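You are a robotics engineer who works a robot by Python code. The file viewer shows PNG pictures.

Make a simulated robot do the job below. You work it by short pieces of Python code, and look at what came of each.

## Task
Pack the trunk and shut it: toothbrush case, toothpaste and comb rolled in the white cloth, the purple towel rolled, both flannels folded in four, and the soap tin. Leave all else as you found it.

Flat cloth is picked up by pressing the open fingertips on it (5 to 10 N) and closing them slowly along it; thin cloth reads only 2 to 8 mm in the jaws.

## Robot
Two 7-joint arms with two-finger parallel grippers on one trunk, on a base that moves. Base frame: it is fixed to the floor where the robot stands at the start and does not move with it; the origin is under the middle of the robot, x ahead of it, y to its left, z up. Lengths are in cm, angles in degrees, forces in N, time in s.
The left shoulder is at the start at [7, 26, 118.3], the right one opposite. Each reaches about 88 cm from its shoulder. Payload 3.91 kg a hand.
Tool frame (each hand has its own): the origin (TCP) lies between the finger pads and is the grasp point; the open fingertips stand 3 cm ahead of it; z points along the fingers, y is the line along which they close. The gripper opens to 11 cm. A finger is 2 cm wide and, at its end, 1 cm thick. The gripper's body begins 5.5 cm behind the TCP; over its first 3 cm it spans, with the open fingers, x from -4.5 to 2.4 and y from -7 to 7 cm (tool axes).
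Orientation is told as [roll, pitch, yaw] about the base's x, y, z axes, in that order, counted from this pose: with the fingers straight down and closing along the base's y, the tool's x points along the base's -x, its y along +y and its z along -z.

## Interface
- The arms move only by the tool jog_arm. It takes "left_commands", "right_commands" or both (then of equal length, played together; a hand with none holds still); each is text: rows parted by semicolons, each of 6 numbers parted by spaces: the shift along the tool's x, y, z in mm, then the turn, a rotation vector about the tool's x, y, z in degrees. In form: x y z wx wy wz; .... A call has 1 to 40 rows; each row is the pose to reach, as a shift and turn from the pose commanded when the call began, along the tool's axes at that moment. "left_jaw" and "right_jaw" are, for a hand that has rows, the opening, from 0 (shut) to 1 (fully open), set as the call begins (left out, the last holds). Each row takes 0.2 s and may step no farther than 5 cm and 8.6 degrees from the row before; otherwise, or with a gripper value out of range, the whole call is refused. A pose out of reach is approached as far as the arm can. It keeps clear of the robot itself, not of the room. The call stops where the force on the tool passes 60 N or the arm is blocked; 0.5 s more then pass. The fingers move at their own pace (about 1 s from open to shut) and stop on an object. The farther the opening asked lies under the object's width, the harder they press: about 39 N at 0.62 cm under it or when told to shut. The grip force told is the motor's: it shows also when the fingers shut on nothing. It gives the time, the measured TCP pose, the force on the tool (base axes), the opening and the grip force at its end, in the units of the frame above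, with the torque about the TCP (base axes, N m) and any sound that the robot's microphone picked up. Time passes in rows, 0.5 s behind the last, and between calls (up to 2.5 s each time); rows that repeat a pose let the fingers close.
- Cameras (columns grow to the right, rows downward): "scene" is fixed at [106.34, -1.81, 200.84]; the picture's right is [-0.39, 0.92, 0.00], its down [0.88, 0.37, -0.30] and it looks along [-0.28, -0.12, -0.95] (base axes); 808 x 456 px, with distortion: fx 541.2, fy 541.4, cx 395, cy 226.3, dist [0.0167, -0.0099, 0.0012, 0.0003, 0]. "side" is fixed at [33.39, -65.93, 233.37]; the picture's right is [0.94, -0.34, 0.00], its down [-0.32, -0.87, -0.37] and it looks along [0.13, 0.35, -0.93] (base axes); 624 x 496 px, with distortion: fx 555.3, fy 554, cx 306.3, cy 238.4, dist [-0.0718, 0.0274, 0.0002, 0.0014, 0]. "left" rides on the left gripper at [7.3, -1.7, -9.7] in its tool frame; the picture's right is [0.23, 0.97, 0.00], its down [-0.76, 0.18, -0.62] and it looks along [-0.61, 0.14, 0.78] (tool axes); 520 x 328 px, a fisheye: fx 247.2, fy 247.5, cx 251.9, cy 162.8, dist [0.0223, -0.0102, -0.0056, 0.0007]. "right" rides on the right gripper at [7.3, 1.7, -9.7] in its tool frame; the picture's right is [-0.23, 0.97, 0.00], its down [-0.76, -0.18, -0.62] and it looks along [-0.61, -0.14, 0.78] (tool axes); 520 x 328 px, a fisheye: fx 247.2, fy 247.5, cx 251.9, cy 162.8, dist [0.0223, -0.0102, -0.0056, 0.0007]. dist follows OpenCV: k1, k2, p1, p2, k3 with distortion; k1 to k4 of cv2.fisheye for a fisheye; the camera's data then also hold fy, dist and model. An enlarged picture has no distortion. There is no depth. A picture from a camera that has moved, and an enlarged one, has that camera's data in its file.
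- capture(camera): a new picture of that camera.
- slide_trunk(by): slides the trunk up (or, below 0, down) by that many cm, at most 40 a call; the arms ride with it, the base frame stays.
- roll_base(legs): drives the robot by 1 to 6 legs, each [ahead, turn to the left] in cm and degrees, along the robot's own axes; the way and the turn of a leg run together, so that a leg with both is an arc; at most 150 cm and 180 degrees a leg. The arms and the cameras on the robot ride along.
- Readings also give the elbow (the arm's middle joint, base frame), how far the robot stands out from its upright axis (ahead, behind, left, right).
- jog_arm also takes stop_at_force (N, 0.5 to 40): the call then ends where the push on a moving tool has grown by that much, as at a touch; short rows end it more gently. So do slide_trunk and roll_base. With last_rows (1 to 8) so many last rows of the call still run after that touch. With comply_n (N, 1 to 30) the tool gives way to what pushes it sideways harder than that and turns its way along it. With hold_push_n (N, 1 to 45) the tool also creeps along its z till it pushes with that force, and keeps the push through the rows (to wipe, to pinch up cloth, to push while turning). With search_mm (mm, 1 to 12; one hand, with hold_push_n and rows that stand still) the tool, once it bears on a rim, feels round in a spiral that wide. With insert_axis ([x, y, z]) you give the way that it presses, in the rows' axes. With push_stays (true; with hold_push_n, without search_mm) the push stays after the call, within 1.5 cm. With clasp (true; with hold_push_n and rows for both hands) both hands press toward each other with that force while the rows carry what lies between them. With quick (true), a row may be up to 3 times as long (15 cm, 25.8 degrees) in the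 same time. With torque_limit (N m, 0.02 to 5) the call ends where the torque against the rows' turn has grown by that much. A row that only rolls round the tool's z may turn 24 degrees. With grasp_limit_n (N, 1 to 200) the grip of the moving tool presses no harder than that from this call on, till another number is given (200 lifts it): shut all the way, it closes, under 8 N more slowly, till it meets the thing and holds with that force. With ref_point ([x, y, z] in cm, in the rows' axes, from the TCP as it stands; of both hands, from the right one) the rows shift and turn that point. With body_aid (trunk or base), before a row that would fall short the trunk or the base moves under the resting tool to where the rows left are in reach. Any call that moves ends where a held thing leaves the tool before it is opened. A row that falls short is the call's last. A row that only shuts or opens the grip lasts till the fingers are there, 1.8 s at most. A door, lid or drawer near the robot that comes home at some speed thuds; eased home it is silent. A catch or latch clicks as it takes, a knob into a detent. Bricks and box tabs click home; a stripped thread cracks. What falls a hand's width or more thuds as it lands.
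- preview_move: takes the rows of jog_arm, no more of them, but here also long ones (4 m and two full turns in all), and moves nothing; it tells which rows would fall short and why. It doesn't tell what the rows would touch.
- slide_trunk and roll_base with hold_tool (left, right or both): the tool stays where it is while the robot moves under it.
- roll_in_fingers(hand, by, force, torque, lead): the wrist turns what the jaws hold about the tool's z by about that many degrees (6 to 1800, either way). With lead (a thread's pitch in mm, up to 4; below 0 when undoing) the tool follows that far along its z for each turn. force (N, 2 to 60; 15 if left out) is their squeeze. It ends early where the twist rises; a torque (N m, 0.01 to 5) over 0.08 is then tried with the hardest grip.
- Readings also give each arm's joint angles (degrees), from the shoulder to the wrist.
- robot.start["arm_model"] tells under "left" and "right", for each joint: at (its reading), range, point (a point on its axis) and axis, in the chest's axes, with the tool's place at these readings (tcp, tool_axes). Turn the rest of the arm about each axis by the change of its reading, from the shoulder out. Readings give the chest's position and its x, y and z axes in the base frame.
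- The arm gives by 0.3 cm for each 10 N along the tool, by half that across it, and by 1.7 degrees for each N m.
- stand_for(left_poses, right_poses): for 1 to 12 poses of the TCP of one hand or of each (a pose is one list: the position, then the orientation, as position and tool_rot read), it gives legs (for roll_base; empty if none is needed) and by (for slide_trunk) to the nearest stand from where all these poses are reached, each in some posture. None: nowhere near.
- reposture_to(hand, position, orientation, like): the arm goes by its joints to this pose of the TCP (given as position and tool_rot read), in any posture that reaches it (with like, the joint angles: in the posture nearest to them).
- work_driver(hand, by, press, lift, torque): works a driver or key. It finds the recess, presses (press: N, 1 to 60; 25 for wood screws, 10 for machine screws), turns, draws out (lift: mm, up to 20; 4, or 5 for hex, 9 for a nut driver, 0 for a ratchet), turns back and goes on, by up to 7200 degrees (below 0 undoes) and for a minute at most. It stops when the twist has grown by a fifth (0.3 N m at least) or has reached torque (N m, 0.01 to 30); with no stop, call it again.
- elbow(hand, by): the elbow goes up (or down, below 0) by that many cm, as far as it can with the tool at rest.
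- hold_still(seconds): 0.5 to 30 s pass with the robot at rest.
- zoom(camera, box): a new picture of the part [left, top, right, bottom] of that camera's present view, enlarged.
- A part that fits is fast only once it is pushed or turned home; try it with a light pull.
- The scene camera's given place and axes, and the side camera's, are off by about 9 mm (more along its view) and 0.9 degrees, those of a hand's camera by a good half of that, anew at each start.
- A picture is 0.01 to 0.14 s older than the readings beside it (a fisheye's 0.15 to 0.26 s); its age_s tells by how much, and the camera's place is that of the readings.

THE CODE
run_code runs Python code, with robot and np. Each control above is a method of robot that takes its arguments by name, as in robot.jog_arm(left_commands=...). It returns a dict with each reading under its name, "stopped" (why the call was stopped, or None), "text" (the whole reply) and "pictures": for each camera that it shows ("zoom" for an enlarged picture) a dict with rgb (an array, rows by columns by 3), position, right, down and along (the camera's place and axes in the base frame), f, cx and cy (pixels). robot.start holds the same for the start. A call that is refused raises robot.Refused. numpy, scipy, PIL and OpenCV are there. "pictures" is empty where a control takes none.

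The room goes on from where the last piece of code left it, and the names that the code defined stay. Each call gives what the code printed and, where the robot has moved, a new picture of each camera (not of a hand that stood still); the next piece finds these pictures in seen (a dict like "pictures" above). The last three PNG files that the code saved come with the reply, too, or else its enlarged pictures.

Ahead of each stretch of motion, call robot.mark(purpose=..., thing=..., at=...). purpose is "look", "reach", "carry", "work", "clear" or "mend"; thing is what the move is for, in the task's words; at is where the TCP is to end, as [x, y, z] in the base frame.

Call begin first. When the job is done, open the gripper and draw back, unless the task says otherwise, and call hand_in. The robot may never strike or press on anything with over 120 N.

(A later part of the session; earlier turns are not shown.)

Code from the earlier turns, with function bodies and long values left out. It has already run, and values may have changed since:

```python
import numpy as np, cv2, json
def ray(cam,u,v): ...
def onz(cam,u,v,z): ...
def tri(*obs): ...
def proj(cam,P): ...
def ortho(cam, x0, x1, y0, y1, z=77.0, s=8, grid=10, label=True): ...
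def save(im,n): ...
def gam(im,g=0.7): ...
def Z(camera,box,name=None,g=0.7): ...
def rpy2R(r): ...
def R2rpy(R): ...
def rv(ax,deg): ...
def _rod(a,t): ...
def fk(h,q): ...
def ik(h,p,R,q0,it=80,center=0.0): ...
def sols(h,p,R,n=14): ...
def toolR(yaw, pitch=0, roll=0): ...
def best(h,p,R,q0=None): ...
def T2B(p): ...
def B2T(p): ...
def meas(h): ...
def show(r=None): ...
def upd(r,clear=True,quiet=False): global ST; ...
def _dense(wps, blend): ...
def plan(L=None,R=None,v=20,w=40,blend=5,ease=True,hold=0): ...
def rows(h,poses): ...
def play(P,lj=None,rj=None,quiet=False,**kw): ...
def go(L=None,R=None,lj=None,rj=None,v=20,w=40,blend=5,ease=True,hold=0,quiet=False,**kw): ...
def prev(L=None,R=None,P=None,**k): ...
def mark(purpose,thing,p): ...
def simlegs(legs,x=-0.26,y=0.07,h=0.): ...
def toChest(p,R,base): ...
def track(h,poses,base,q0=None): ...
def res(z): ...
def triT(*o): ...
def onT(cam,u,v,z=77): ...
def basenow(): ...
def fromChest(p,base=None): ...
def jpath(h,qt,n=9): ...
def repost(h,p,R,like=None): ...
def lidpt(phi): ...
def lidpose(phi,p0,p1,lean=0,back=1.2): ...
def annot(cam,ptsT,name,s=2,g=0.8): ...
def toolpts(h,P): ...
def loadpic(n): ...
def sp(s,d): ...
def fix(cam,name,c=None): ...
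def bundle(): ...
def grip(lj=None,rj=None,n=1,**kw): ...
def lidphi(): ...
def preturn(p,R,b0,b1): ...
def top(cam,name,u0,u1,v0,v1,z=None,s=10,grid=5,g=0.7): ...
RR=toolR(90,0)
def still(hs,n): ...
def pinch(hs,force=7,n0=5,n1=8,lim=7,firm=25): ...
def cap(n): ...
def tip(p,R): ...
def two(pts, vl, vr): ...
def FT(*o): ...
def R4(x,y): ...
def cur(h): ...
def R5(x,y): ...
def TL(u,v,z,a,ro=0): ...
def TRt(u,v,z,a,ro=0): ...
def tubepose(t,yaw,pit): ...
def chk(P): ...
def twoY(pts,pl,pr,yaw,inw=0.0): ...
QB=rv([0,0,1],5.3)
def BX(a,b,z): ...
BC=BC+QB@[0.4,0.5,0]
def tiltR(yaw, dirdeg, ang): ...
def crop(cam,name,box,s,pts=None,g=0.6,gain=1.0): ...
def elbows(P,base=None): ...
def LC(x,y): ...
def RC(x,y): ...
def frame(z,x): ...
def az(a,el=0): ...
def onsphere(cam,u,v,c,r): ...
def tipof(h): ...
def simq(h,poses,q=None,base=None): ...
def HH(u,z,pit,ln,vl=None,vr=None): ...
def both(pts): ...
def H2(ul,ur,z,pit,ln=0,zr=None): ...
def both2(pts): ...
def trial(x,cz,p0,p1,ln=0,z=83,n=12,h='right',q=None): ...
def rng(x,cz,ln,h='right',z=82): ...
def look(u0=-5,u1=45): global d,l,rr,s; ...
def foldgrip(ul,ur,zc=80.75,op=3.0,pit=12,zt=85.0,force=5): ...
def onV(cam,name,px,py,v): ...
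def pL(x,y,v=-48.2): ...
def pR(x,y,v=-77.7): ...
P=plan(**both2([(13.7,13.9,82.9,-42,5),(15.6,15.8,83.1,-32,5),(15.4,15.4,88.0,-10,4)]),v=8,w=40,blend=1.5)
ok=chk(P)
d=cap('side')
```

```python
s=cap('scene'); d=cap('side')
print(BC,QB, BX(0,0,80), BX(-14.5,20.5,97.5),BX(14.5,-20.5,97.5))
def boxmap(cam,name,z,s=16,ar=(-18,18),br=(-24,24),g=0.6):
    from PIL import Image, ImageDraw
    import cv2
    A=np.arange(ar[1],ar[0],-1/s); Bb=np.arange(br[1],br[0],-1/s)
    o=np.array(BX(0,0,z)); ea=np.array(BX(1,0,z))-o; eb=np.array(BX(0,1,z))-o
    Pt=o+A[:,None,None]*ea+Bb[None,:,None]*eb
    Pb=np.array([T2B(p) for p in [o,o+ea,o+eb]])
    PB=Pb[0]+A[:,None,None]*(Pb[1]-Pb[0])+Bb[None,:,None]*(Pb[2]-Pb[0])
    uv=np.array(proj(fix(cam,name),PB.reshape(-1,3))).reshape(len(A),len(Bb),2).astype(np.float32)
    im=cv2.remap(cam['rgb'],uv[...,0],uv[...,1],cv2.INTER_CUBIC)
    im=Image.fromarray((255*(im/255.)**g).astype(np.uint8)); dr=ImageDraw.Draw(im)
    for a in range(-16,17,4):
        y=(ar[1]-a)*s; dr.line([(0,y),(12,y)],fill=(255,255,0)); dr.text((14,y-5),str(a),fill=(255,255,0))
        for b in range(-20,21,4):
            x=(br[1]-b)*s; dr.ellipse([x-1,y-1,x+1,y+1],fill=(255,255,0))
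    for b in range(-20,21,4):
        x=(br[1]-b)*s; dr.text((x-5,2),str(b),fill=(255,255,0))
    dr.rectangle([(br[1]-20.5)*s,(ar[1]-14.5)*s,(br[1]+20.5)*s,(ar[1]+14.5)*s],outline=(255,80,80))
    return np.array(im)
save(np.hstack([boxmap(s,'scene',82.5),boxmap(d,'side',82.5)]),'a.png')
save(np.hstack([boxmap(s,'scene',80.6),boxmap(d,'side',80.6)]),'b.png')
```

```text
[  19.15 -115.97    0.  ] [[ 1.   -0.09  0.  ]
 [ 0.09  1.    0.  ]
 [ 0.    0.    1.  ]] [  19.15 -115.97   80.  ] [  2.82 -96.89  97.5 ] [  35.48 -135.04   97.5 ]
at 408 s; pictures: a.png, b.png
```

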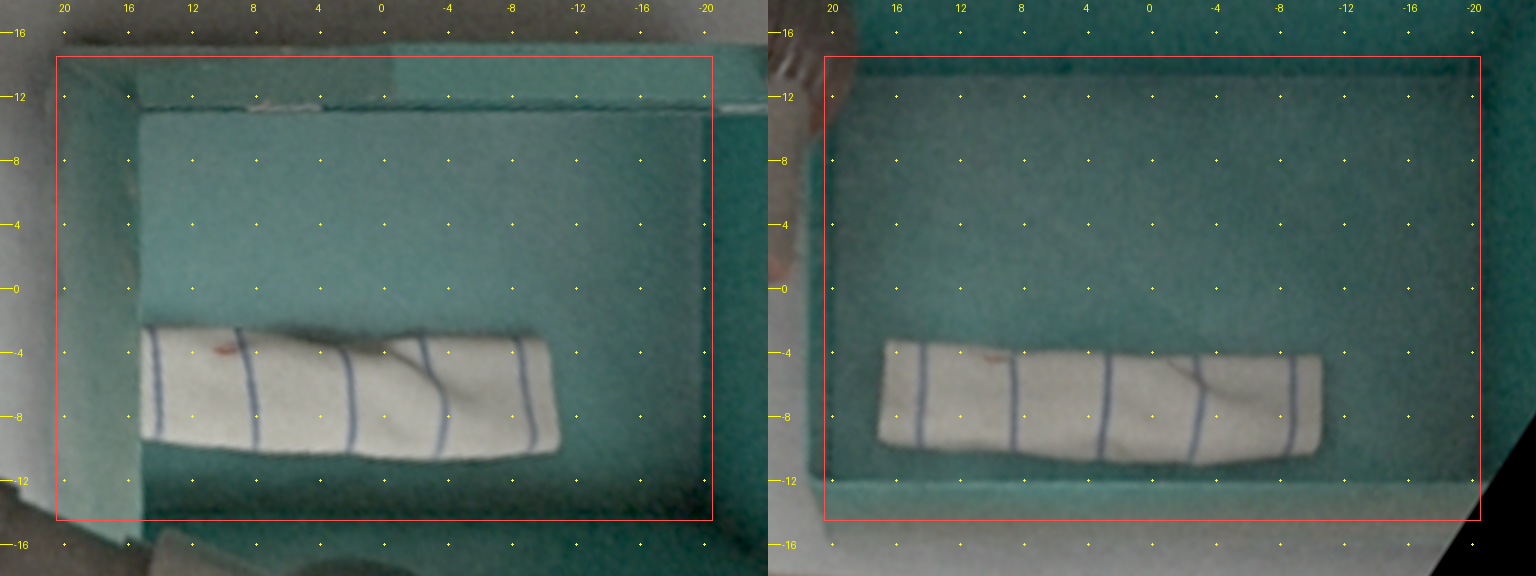

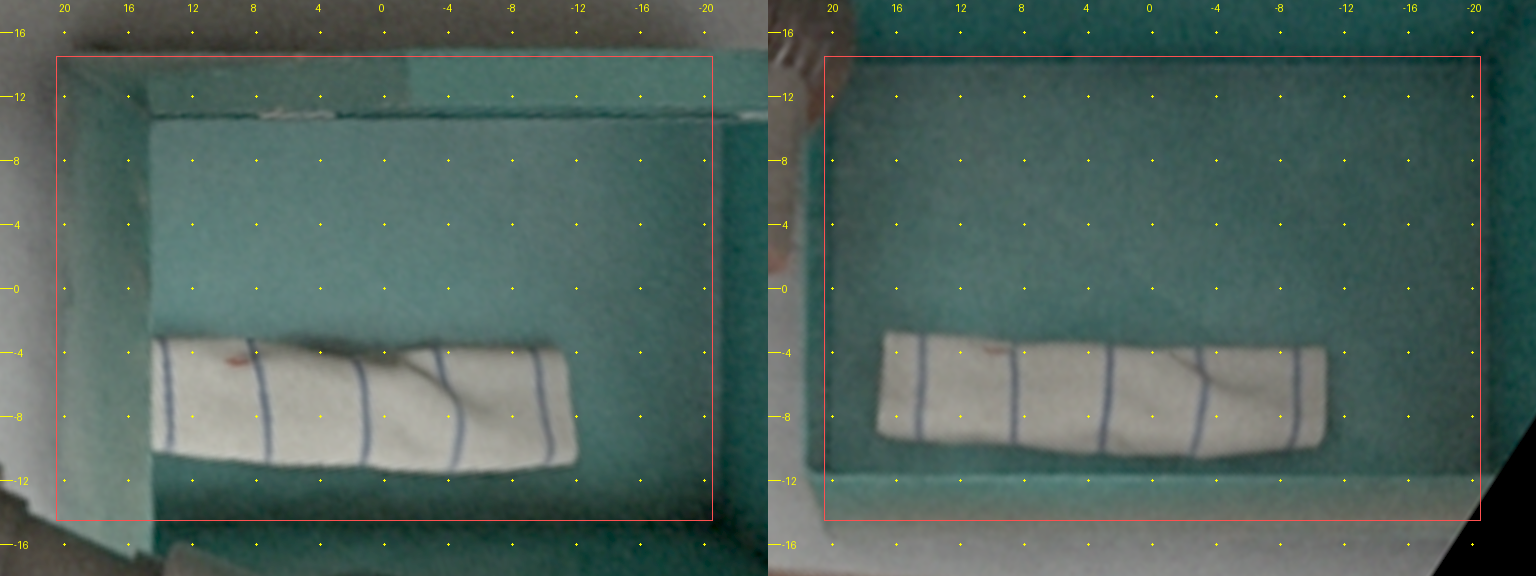

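```python
mark('reach','purple towel',(10.9,-61.8,83.4))
RLp=toolR(-90,0,0)
P=plan(L=[(np.array([15,-44,96.]),RLp),(np.array([14,-36,99.]),RLp),(np.array([14,-35,99.5]),RLp)],
       R=[tip((12.0,-64,88.0),RR),tip((11.0,-61.8,85.5),RR),tip((11.0,-61.8,80.5),RR)],v=14,w=40,blend=2.5); ok=chk(P); print(ok)
if ok: r=play(P,3.0,10.2,grasp_limit_n=30)
rr=cap('right'); save(np.array(crop(rr,'right',(60,0,460,230),3)),'b.png')
RB=QB@RR
test=plan(R=[(np.array([11,-62,100.]),RR),(np.array([14,-80,108.]),RR),(np.array(BX(1,6,108.)),RB),(np.array(BX(1,2,100.)),RB),(np.array(BX(1,2,84.)),RB),(np.array(BX(-3,2,84.)),RB)],v=30)
print(chk(test))
```

```text
True
t 410.9 stopped None | base [-29.42 -65.45] 7.4 chest z 122.96
  l [ 13.97 -34.97  99.47] z [ 0.01 -0.   -1.  ] x [ 0.  1. -0.] F [ 0.87 -0.32  0.2 ] w 2.96 g 0.0 q [ 115   45 -120  125  -70    7   77] el [  4. -15. 134.]
  r [ 10.99 -61.83  83.41] z [ 0. -0. -1.] x [-0. -1.  0.] F [ 0.29 -0.85 -0.4 ] w 10.18 g 0.1 q [  91  -11 -120   95  -60   -2  106] el [ 14. -82. 122.]
  >> left joints allow a turn about the tool's z of: [250.0, -90.0] | right joints allow a turn about the tool's z of: [70.0, -290.0]
True
at 411 s; pictures: scene, right, left, side, b.png
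```

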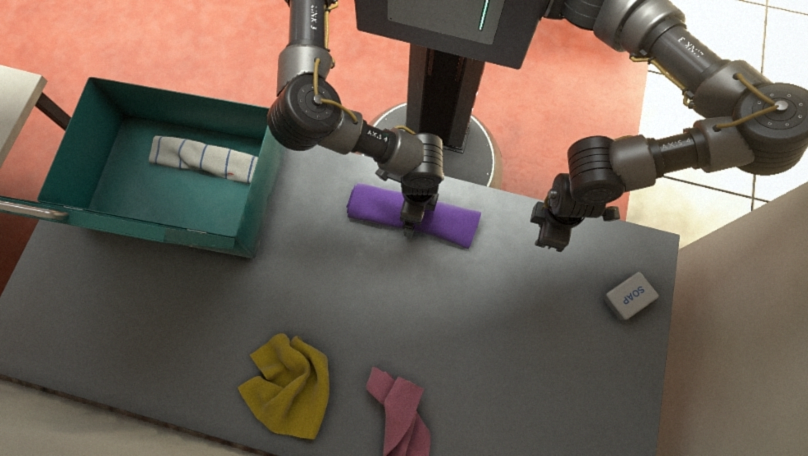

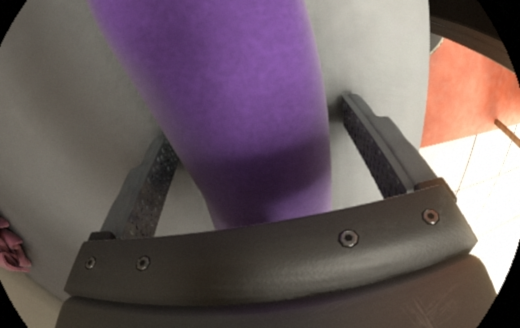

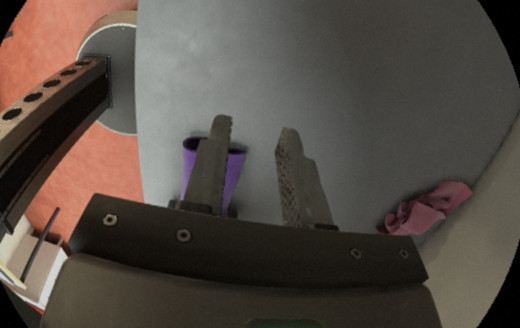

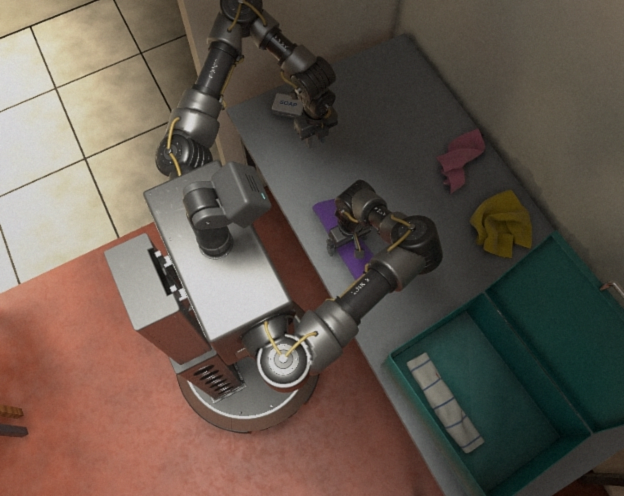

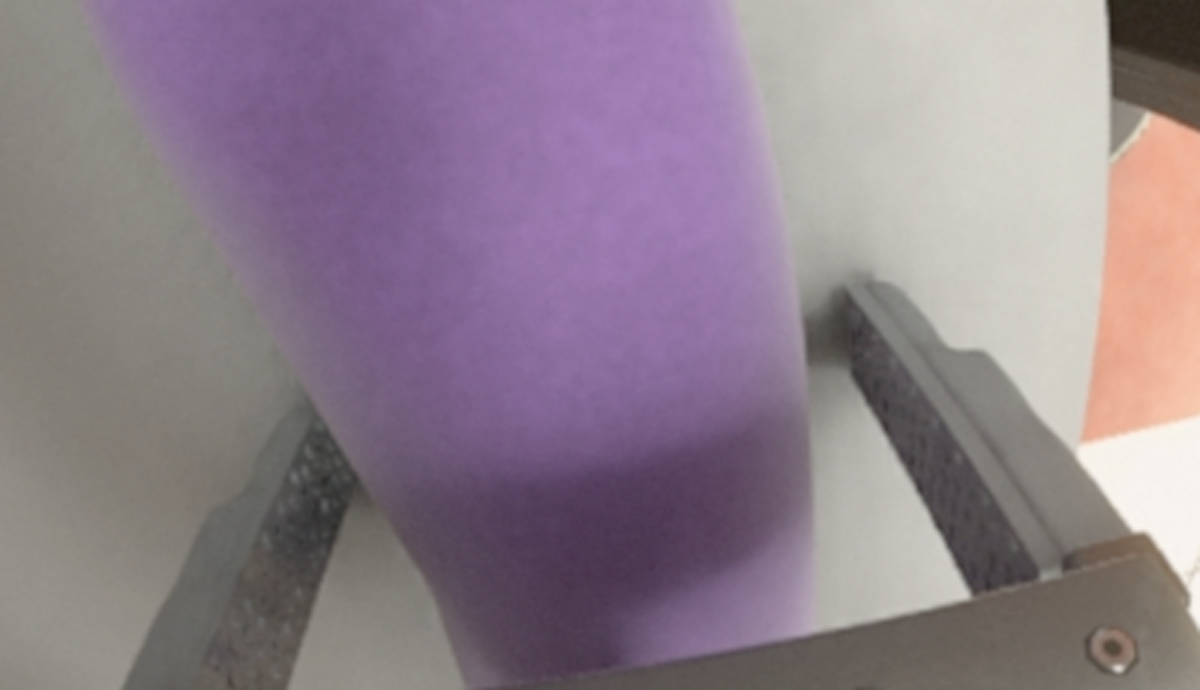

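```python
mark('carry','purple towel',tuple(BX(0.8,2,83.9)))
r=grip(None,3.6,7,grasp_limit_n=9)
rr=cap('right'); save(np.array(crop(rr,'right',(60,0,460,230),3)),'b.png')
z2=Z('scene',[330,160,500,270],'c.png')
```

```text
t 416.2 stopped stopped in row 1 (right hand): the held thing left the tool; the commanded pose is now the measured one | base [-29.42 -65.45] 7.4 chest z 123.23
  l [ 14.   -34.97  99.5 ] z [ 0.01 -0.   -1.  ] x [ 0.  1. -0.] F [ 0.36 -0.35  0.3 ] w 2.96 g 0.1 q [ 114   45 -120  125  -70    7   77] el [  4. -15. 134.]
  r [ 10.99 -61.76  83.43] z [ 0.   -0.01 -1.  ] x [ 0.   -1.    0.01] F [ 0.05 -0.41  0.6 ] w 3.53 g 3.9 q [  91  -12 -121   95  -59   -1  106] el [ 14. -81. 122.]
  >> right joints allow a turn about the tool's z of: [70.0, -290.0] | stopped in row 1 (right hand): the held thing left the tool; the commanded pose is now the measured one
at 416 s; pictures: scene, right, side, b.png, c.png
```

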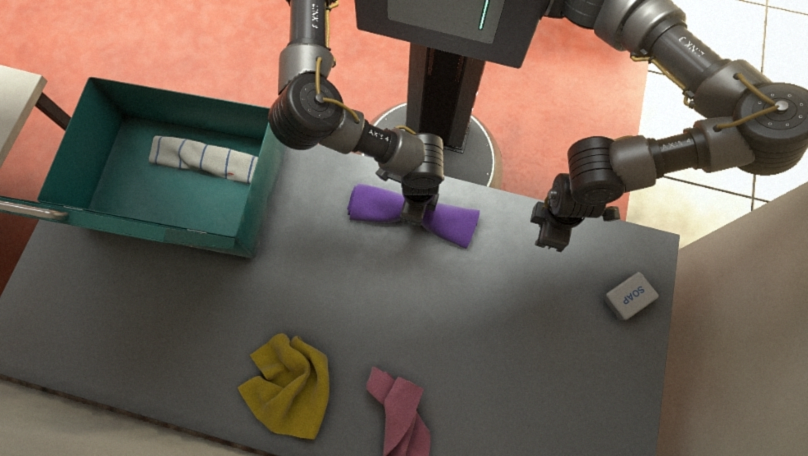

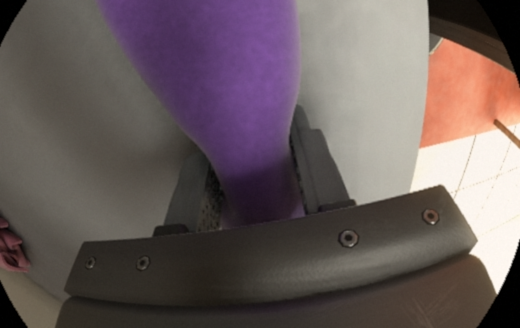

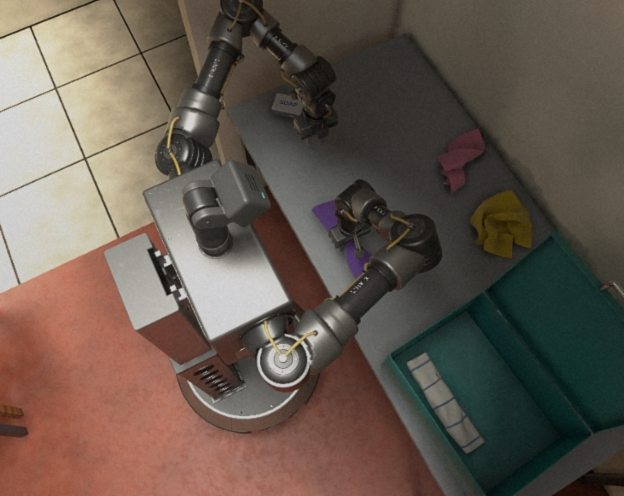

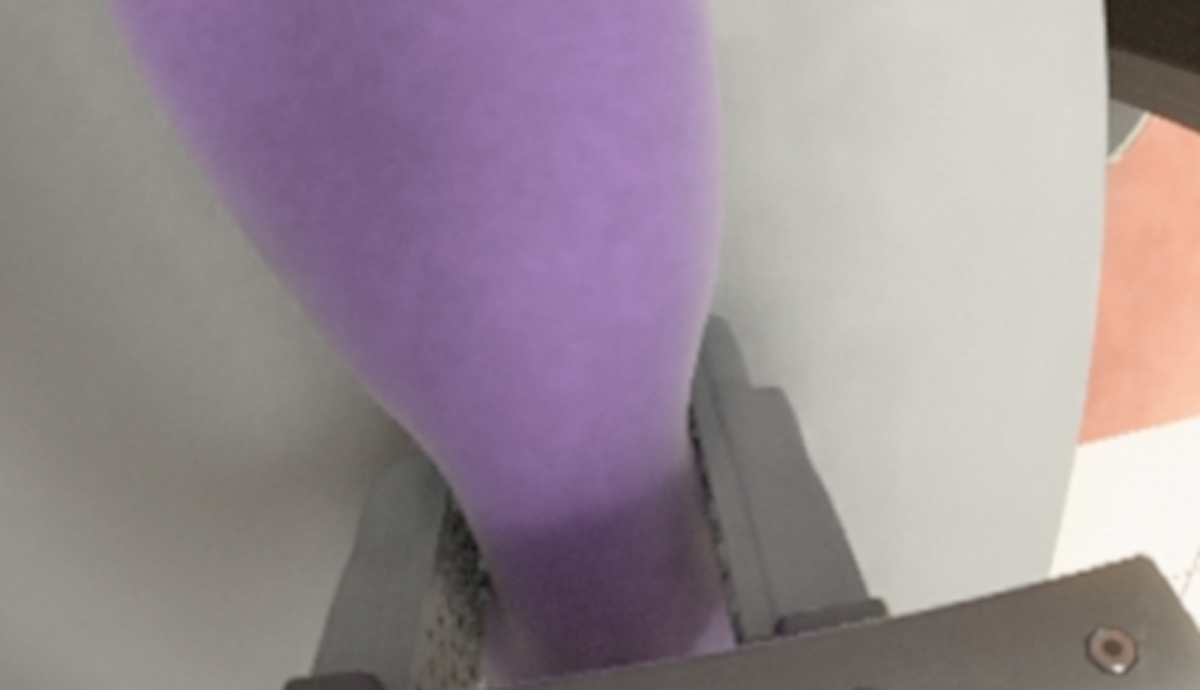

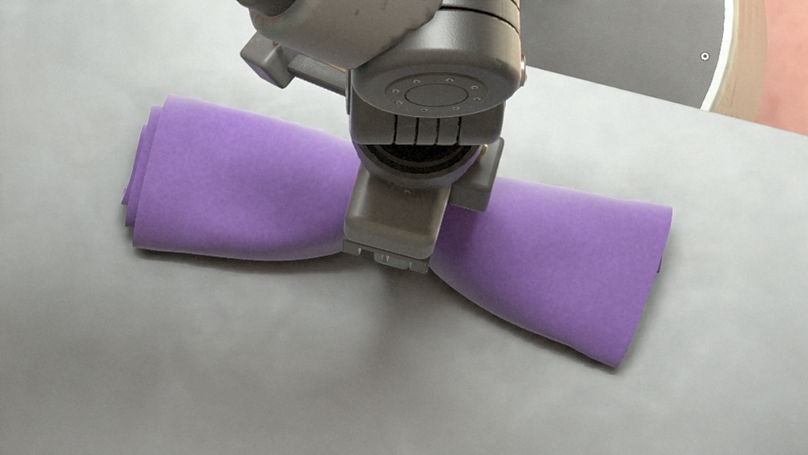

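```python
r=grip(None,2.9,2,grasp_limit_n=9)
P=plan(R=[(np.array([11,-61.8,92.]),RR),(np.array([12,-66,104.]),RR),(np.array([13.5,-74,108.]),RR)],v=16,blend=5); ok=chk(P); print(ok)
if ok: r=play(P)
rr=cap('right')
z2=Z('scene',[250,130,480,280],'c.png')
z1=Z('side',[300,190,440,330],'a.png')
```

```text
t 416.7 stopped None | base [-29.42 -65.45] 7.4 chest z 123.23
  l [ 14.01 -34.97  99.5 ] z [ 0.01 -0.   -1.  ] x [ 0.  1. -0.] F [ 0.57 -0.28  0.1 ] w 2.96 g 0.0 q [ 114   45 -120  125  -70    7   77] el [  4. -15. 134.]
  r [ 10.99 -61.75  83.44] z [ 0.   -0.01 -1.  ] x [ 0.   -1.    0.01] F [ 0.03 -0.51  0.6 ] w 3.38 g 6.0 q [  91  -12 -121   95  -59   -1  106] el [ 14. -81. 122.]
  >> right joints allow a turn about the tool's z of: [70.0, -290.0]
True
t 419.3 stopped None | base [-29.42 -65.45] 7.4 chest z 123.22
  l [ 14.01 -35.    99.5 ] z [ 0.01 -0.   -1.  ] x [ 0.  1. -0.] F [ 0.87 -0.32  0.2 ] w 2.96 g 0.1 q [ 114   45 -120  125  -70    7   77] el [  4. -15. 134.]
  r [ 13.52 -74.11 108.05] z [ 0.  0. -1.] x [ 0. -1.  0.] F [-0.29 -0.67 -1.1 ] w 3.25 g 6.2 q [ 119   13 -106  117  -69   21  104] el [ 10. -97. 141.]
  >> right joints allow a turn about the tool's z of: [70.0, -280.0]
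at 420 s; pictures: scene, right, side, c.png, a.png
```

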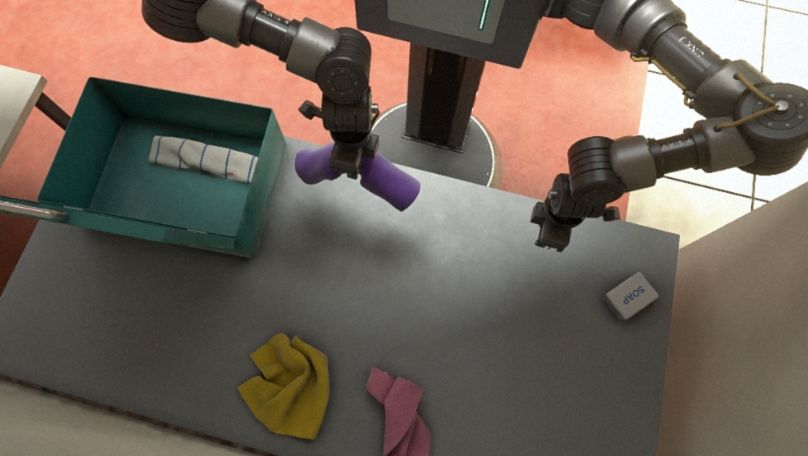

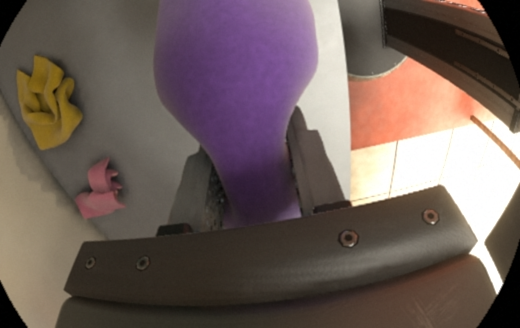

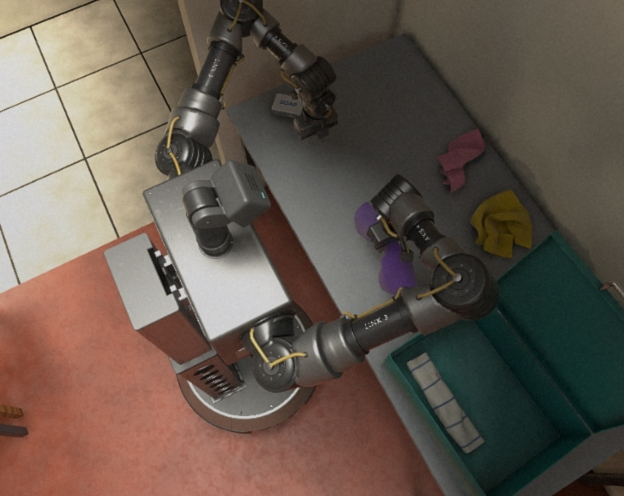

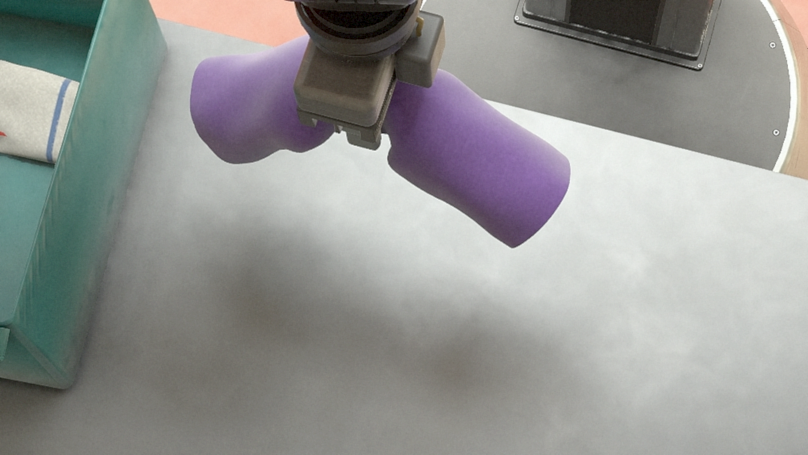

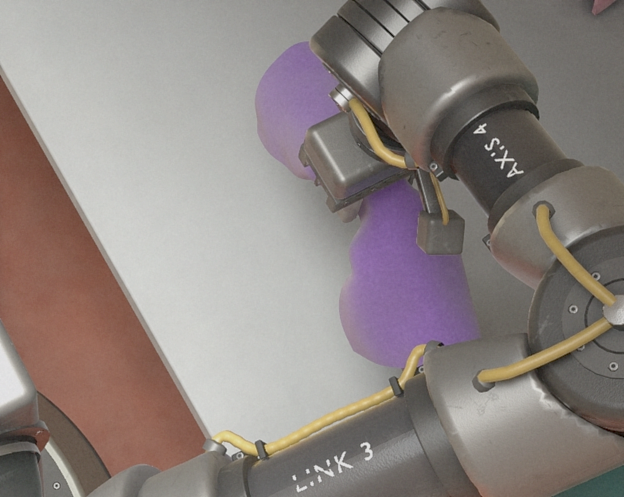

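```python
l=cap('left'); s=cap('scene'); d=cap('side')
save(np.array(crop(l,'left',(120,60,400,260),4)),'b.png')
print('left end far corner',FT((z2,'scene',514,246),(z1,'side',300,43)))
print('left end near',FT((z2,'scene',568,165),(z1,'side',257,100)))
print('right end near',FT((z2,'scene',200,62),(z1,'side',345,335)))
print('right end far',FT((z2,'scene',228,162),(z1,'side',478,335)))
```

```text
left end far corner (array([ 17.22, -61.71, 101.17]), [2.08, 2.08])
left end near (array([ 11.44, -61.78,  99.43]), [0.16, 0.16])
right end near (array([  9.81, -84.22, 101.67]), [3.55, 3.55])
right end far (array([ 17.09, -84.5 ,  97.42]), [0.52, 0.52])
at 421 s; pictures: b.png
```

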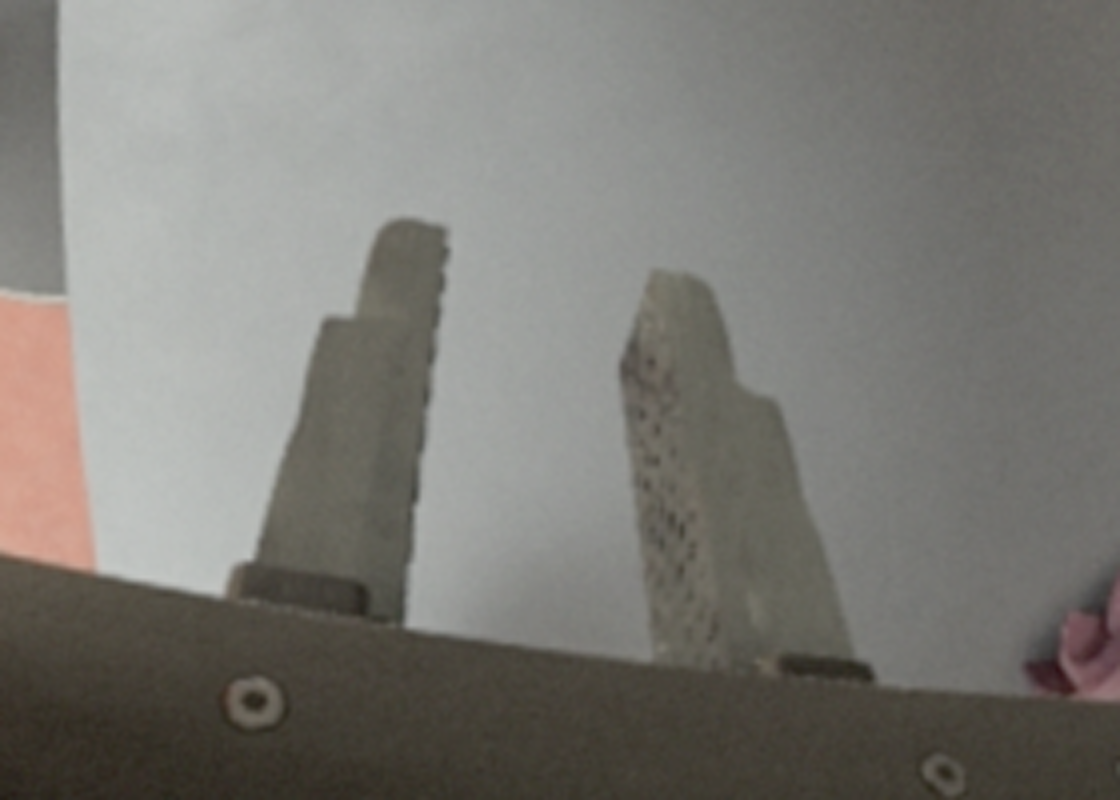

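```python
P=plan(R=[(np.array([14.3,-78,114.8]),RR),(np.array(BX(0,14,115.)),RB),(np.array(BX(1.6,2.0,114.)),RB),(np.array(BX(1.6,2.0,96.)),RB)],v=18,blend=4); ok=chk(P); print(ok, elbows(P))
if ok: r=play(P)
rr=cap('right')
z2=Z('scene',[60,70,290,260],'c.png')
z1=Z('side',[390,290,560,460],'a.png')
```

```text
right elbow v range -121.0 -98.0 end [  -0. -121.  131.] [ 115.   54. -135.   95.  -65.   13.   32.]
True None
t 425.4 stopped None | base [-29.43 -65.45] 7.4 chest z 123.2
  l [ 14.01 -35.    99.5 ] z [ 0.01 -0.   -1.  ] x [ 0.  1. -0.] F [0.24 0.27 0.6 ] w 2.96 g 0.1 q [ 114   45 -120  125  -70    7   77] el [  4. -15. 134.]
  r [  20.5  -113.77   95.89] z [-0.01  0.   -1.  ] x [ 0.09 -1.   -0.  ] F [ 0.05 -1.12 -0.7 ] w 3.21 g 5.8 q [ 112   56 -130   94  -69   11   31] el [  -0. -121.  130.]
  >> right joints allow a turn about the tool's z of: [140.0, -200.0]
at 426 s; pictures: scene, right, side, c.png, a.png
```

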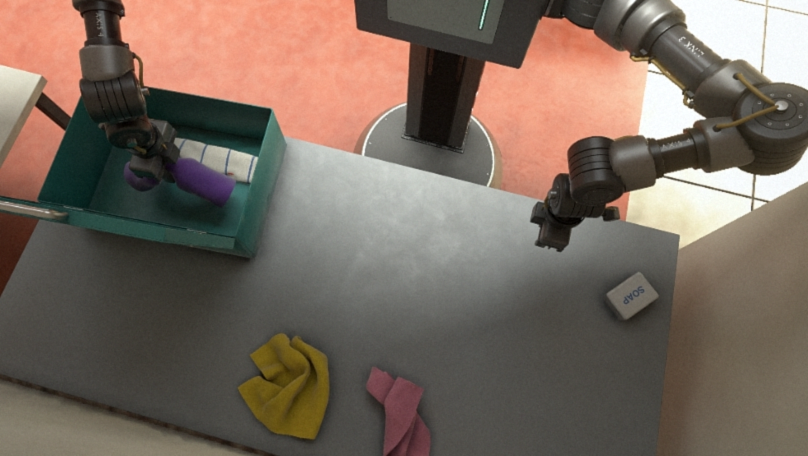

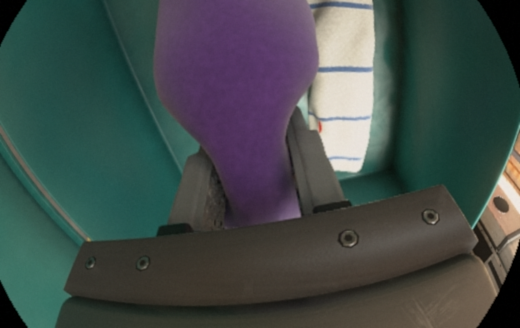

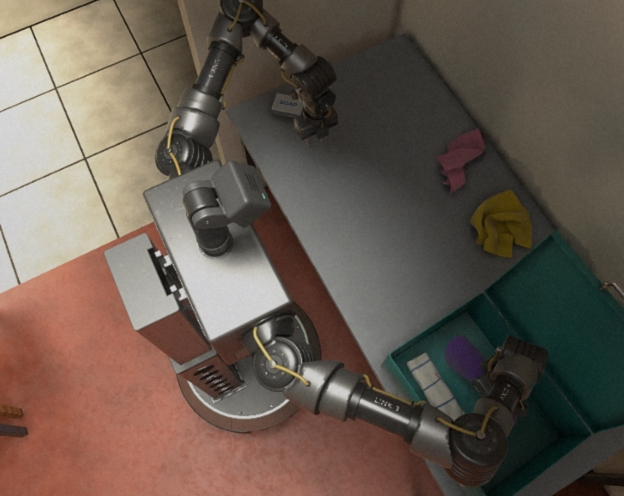

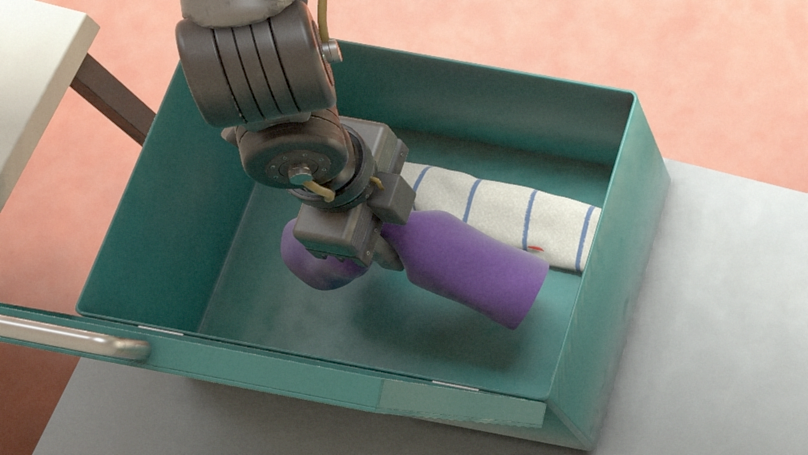

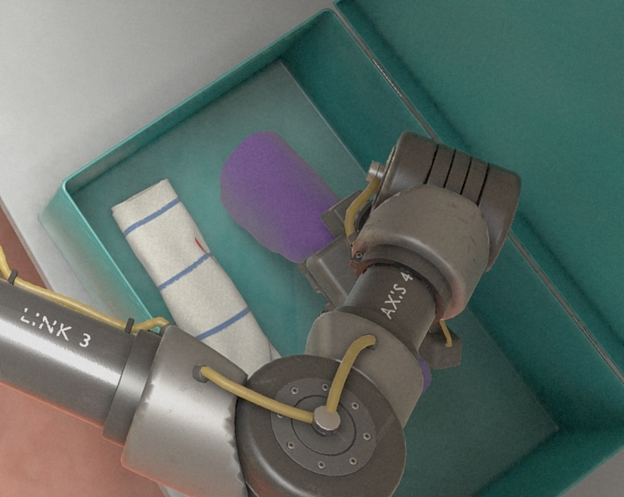

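```python
P=plan(R=[(np.array(BX(1.6,2.0,93.)),RB),(np.array(BX(1.3,2.0,88.5)),RB),(np.array(BX(0.6,2.0,84.5)),RB)],v=7,blend=2); ok=chk(P); print(ok)
if ok: r=play(P)
rr=cap('right')
z2=Z('scene',[60,70,290,260],'c.png')
z1=Z('side',[390,290,560,460],'a.png')
```

```text
True
t 429.1 stopped None | base [-29.42 -65.45] 7.4 chest z 123.25
  l [ 14.  -35.   99.5] z [ 0.01 -0.   -1.  ] x [ 0.  1. -0.] F [0.14 0.28 0.3 ] w 2.96 g 0.1 q [ 114   45 -120  125  -70    7   77] el [  4. -15. 134.]
  r [  19.6  -113.94   84.54] z [ 0.   -0.01 -1.  ] x [ 0.1  -1.    0.01] F [ 0.42 -0.66  0.6 ] w 3.1 g 6.8 q [  93   56 -123   89  -60    2   27] el [   1. -122.  123.]
  >> right joints allow a turn about the tool's z of: [150.0, -200.0]
at 429 s; pictures: scene, right, side, c.png, a.png
```

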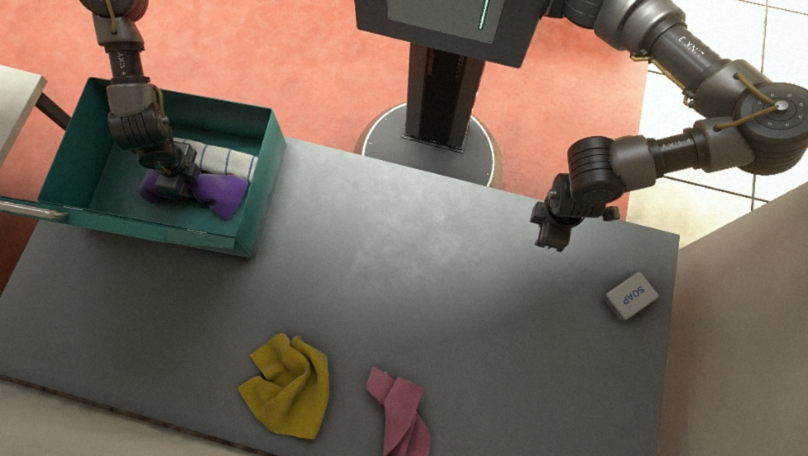

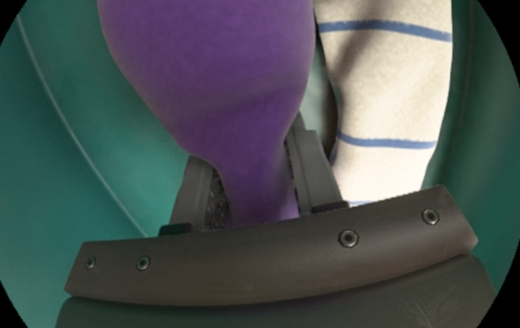

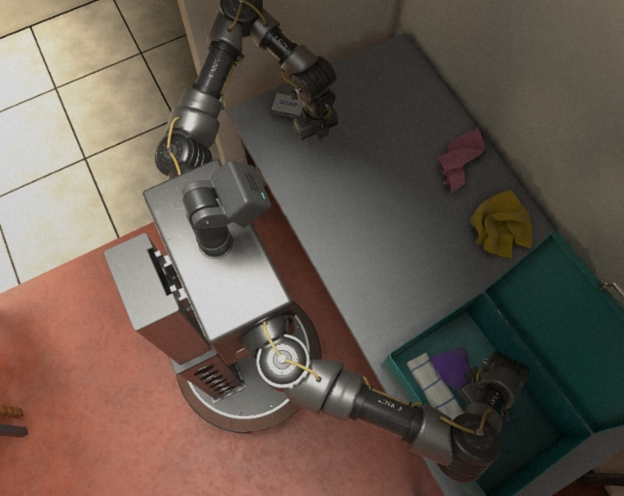

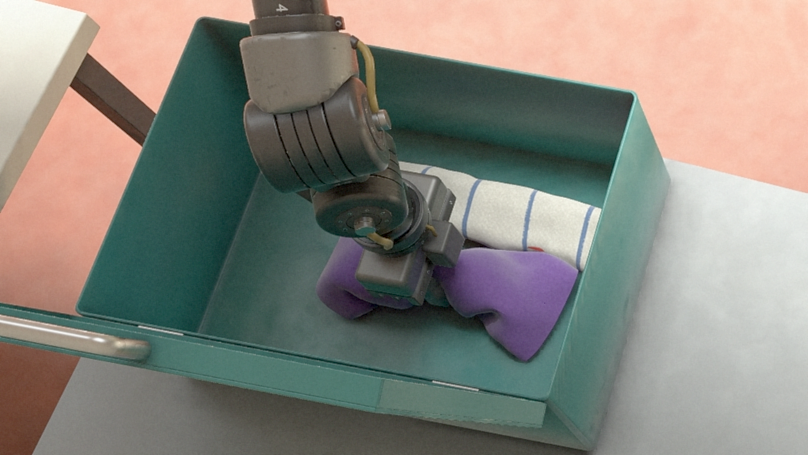

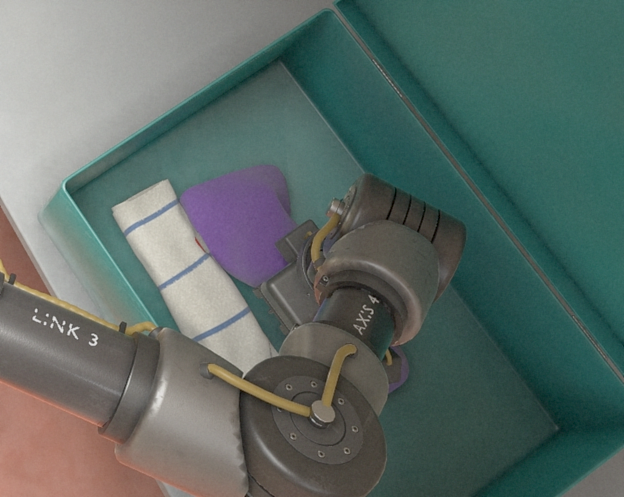

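```python
z2=Z('scene',[130,140,260,230],'c.png')
z1=Z('side',[425,335,505,410],'a.png')
s=cap('scene'); d=cap('side')
save(np.hstack([boxmap(s,'scene',82.5),boxmap(d,'side',82.5)]),'b.png')
```

```text
at 429 s; pictures: c.png, a.png, b.png
```

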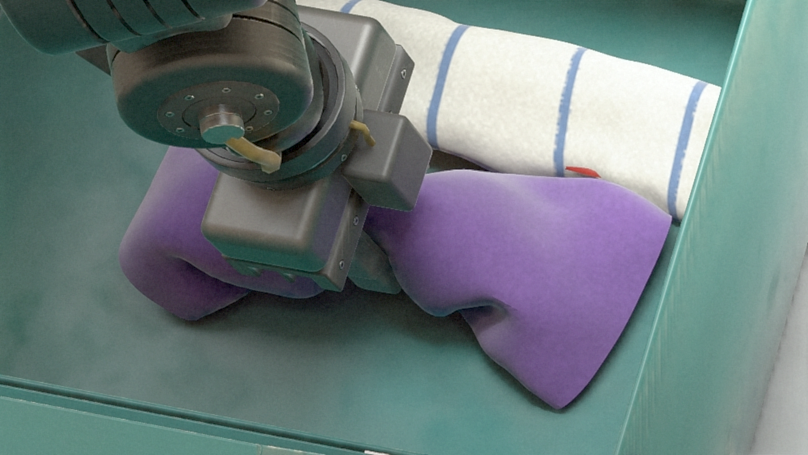

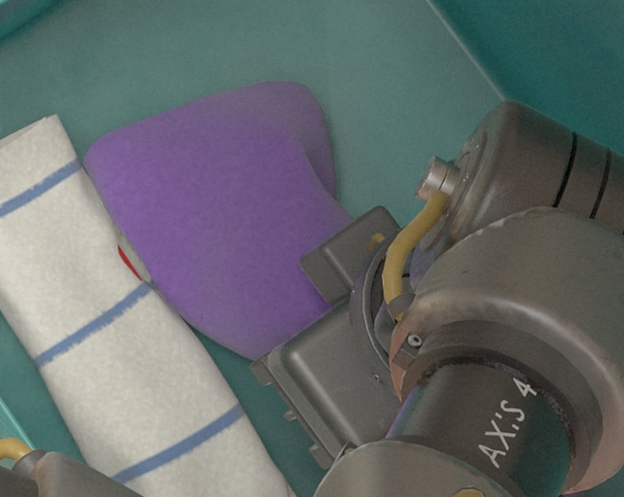

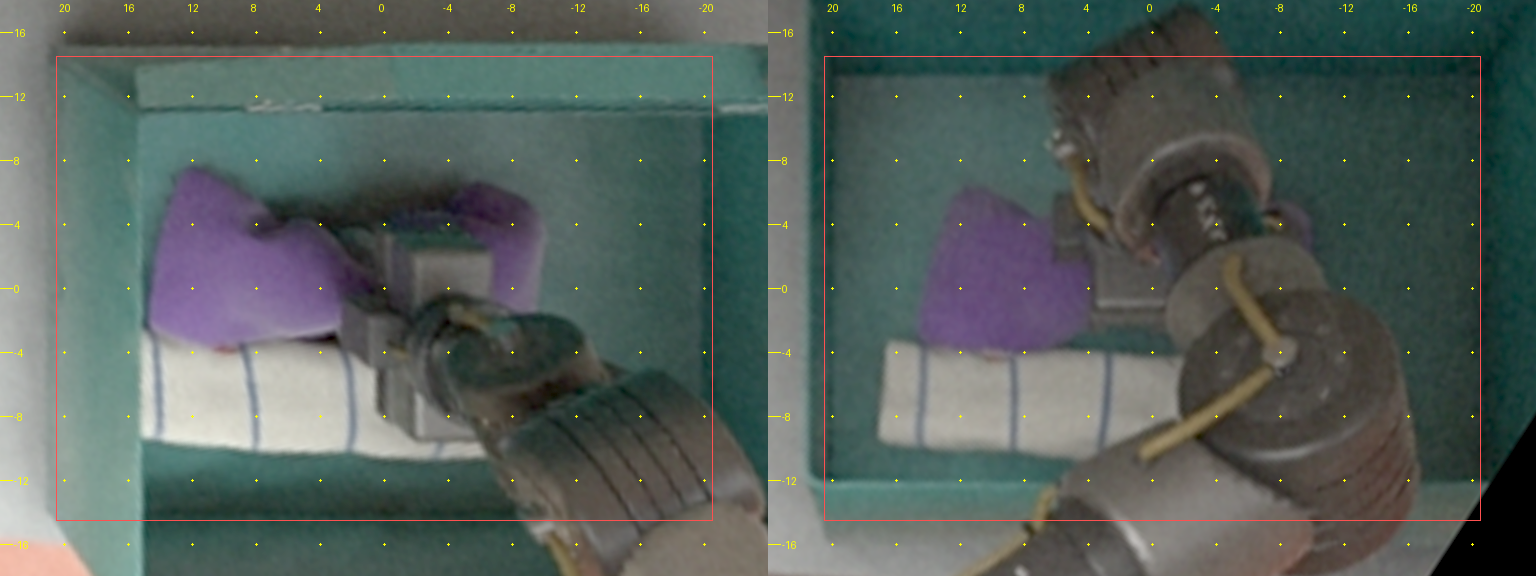

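```python
def RBt(roll,pit=0): return QB@toolR(90,pit,roll)
print(RBt(22)[:,2])
mark('mend','purple towel',tuple(BX(0.8,3,84.5)))
P=plan(R=[(np.array(BX(1.2,1.0,91.)),RBt(5)),(np.array(BX(1.8,-3.5,97.5)),RBt(20)),(np.array(BX(1.8,-5.0,97.)),RBt(23))],v=12,w=40,blend=2); ok=chk(P); print(ok)
P2=plan(R=[(np.array(BX(1.2,1.0,91.)),RBt(5)),(np.array(BX(1.8,-3.5,97.5)),RBt(20)),(np.array(BX(1.8,-5.0,97.)),RBt(23)),(np.array(BX(1.8,-4.6,94.)),RBt(23)),(np.array(BX(1.5,-1.5,90.5)),RBt(23)),(np.array(BX(1.2,1.8,86.8)),RBt(18)),(np.array(BX(0.8,3.2,84.6)),RBt(3))],v=12,w=40,blend=2); ok2=chk(P2); print(ok2)
if ok and ok2: r=play(P)
z2=Z('scene',[60,70,290,260],'c.png')
z1=Z('side',[390,290,560,460],'a.png')
```

```text
[-0.03  0.37 -0.93]
True
True
t 431.3 stopped None | base [-29.42 -65.45] 7.4 chest z 123.26
  l [ 14.02 -35.02  99.51] z [ 0.01 -0.   -1.  ] x [ 0.  1. -0.] F [0.24 0.27 0.2 ] w 2.96 g 0.0 q [ 114   45 -120  125  -70    7   77] el [  4. -15. 134.]
  r [  21.47 -120.87   96.95] z [-0.03  0.39 -0.92] x [ 0.08 -0.92 -0.39] F [ 0.56 -0.38 -0.8 ] w 3.08 g 6.2 q [ 105   57 -126   60  -74   42   -2] el [  -0. -122.  127.]
  >> right joints allow a turn about the tool's z of: [180.0, -180.0]
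at 432 s; pictures: scene, right, side, c.png, a.png
```

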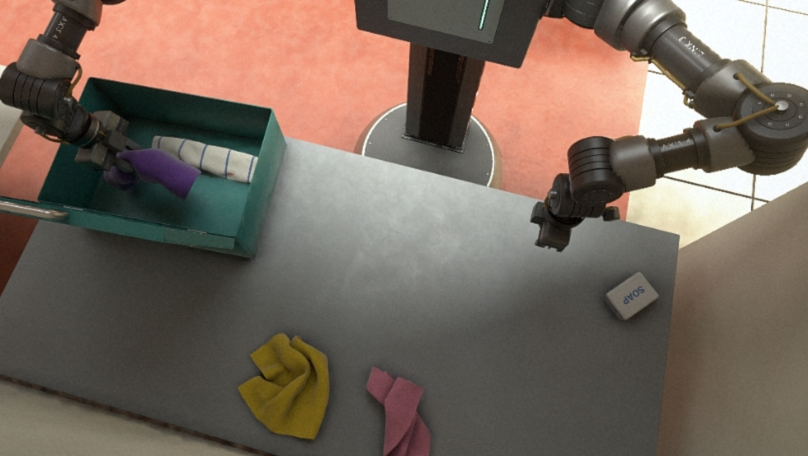

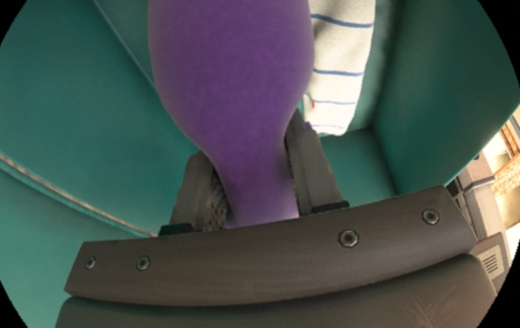

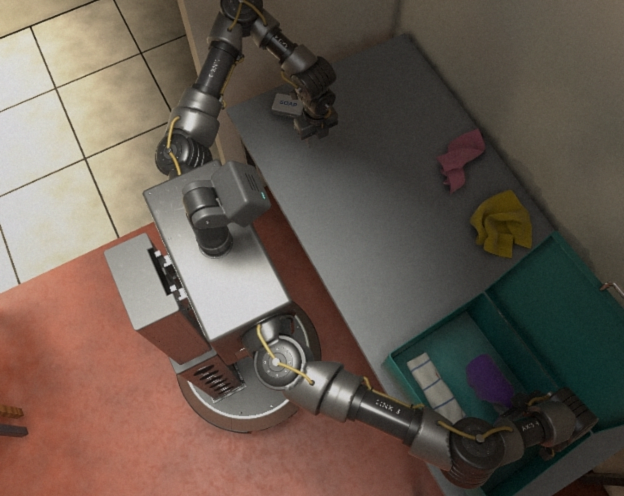

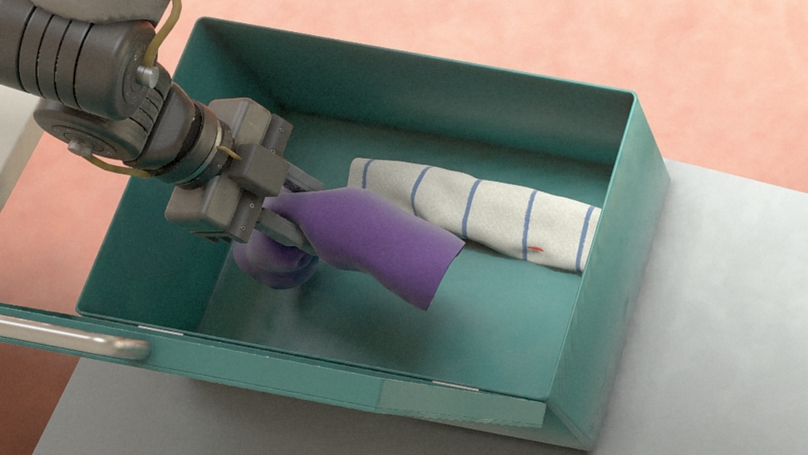

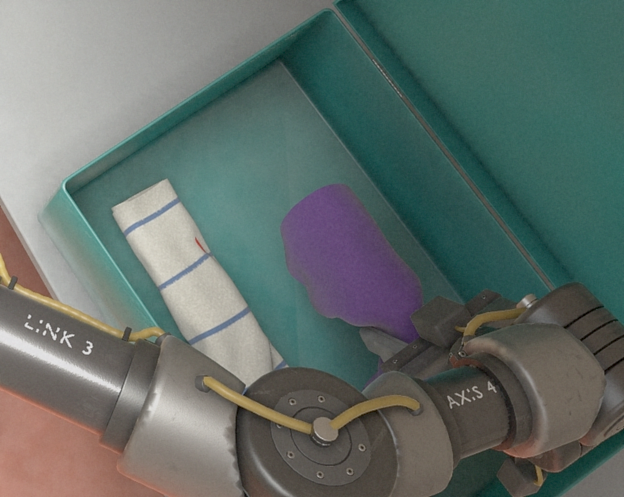

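```python
def toBox(p):
    q=QB.T@(np.array([p[0],p[1],0])-np.array([BC[0],BC[1],0])); return np.round([q[0],q[1],p[2]],2)
c2=fix(z2,'scene')
print(toBox(onT(c2,275,288,82)),toBox(onT(c2,240,265,83)),toBox(onT(c2,318,258,82)))
print('left end',toBox(FT((z2,'scene',430,310),(z1,'side',340,185))[0]),toBox(FT((z2,'scene',465,241),(z1,'side',283,222))[0]))
```

```text
[  4.91 -14.13  82.  ] [  3.54 -17.71  83.  ] [  1.06 -11.04  82.  ]
left end [ 7.02  6.82 92.44] [ 0.29  7.45 92.52]
at 432 s; pictures: none, as the robot has not moved
```

```python
P=plan(R=[(np.array(BX(1.6,-4.7,95.)),RBt(23)),(np.array(BX(1.3,-1.6,91.)),RBt(24)),(np.array(BX(0.9,1.8,87.3)),RBt(20)),(np.array(BX(0.6,3.2,85.2)),RBt(10)),(np.array(BX(0.4,3.0,84.4)),RBt(0))],v=8,w=30,blend=2); ok=chk(P); print(ok)
if ok: r=play(P)
z2=Z('scene',[110,120,270,240],'c.png')
z1=Z('side',[390,290,560,460],'a.png')
s=cap('scene'); d=cap('side')
save(np.hstack([boxmap(s,'scene',82.5),boxmap(d,'side',82.5)]),'b.png')
```

```text
True
t 435.9 stopped None | base [-29.42 -65.45] 7.4 chest z 123.33
  l [ 14.01 -34.99  99.5 ] z [ 0.01 -0.   -1.  ] x [ 0.  1. -0.] F [ 0.19 -0.13  0.3 ] w 2.96 g 0.0 q [ 114   45 -120  125  -70    7   77] el [  4. -15. 134.]
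  r [  19.12 -112.89   84.41] z [ 0. -0. -1.] x [ 0.09 -1.    0.  ] F [ 0.64 -0.49  0.3 ] w 3.08 g 6.1 q [  91   56 -120   91  -61    0   29] el [   0. -122.  122.]
  >> right joints allow a turn about the tool's z of: [150.0, -200.0]
at 437 s; pictures: scene, right, side, c.png, a.png, b.png
```

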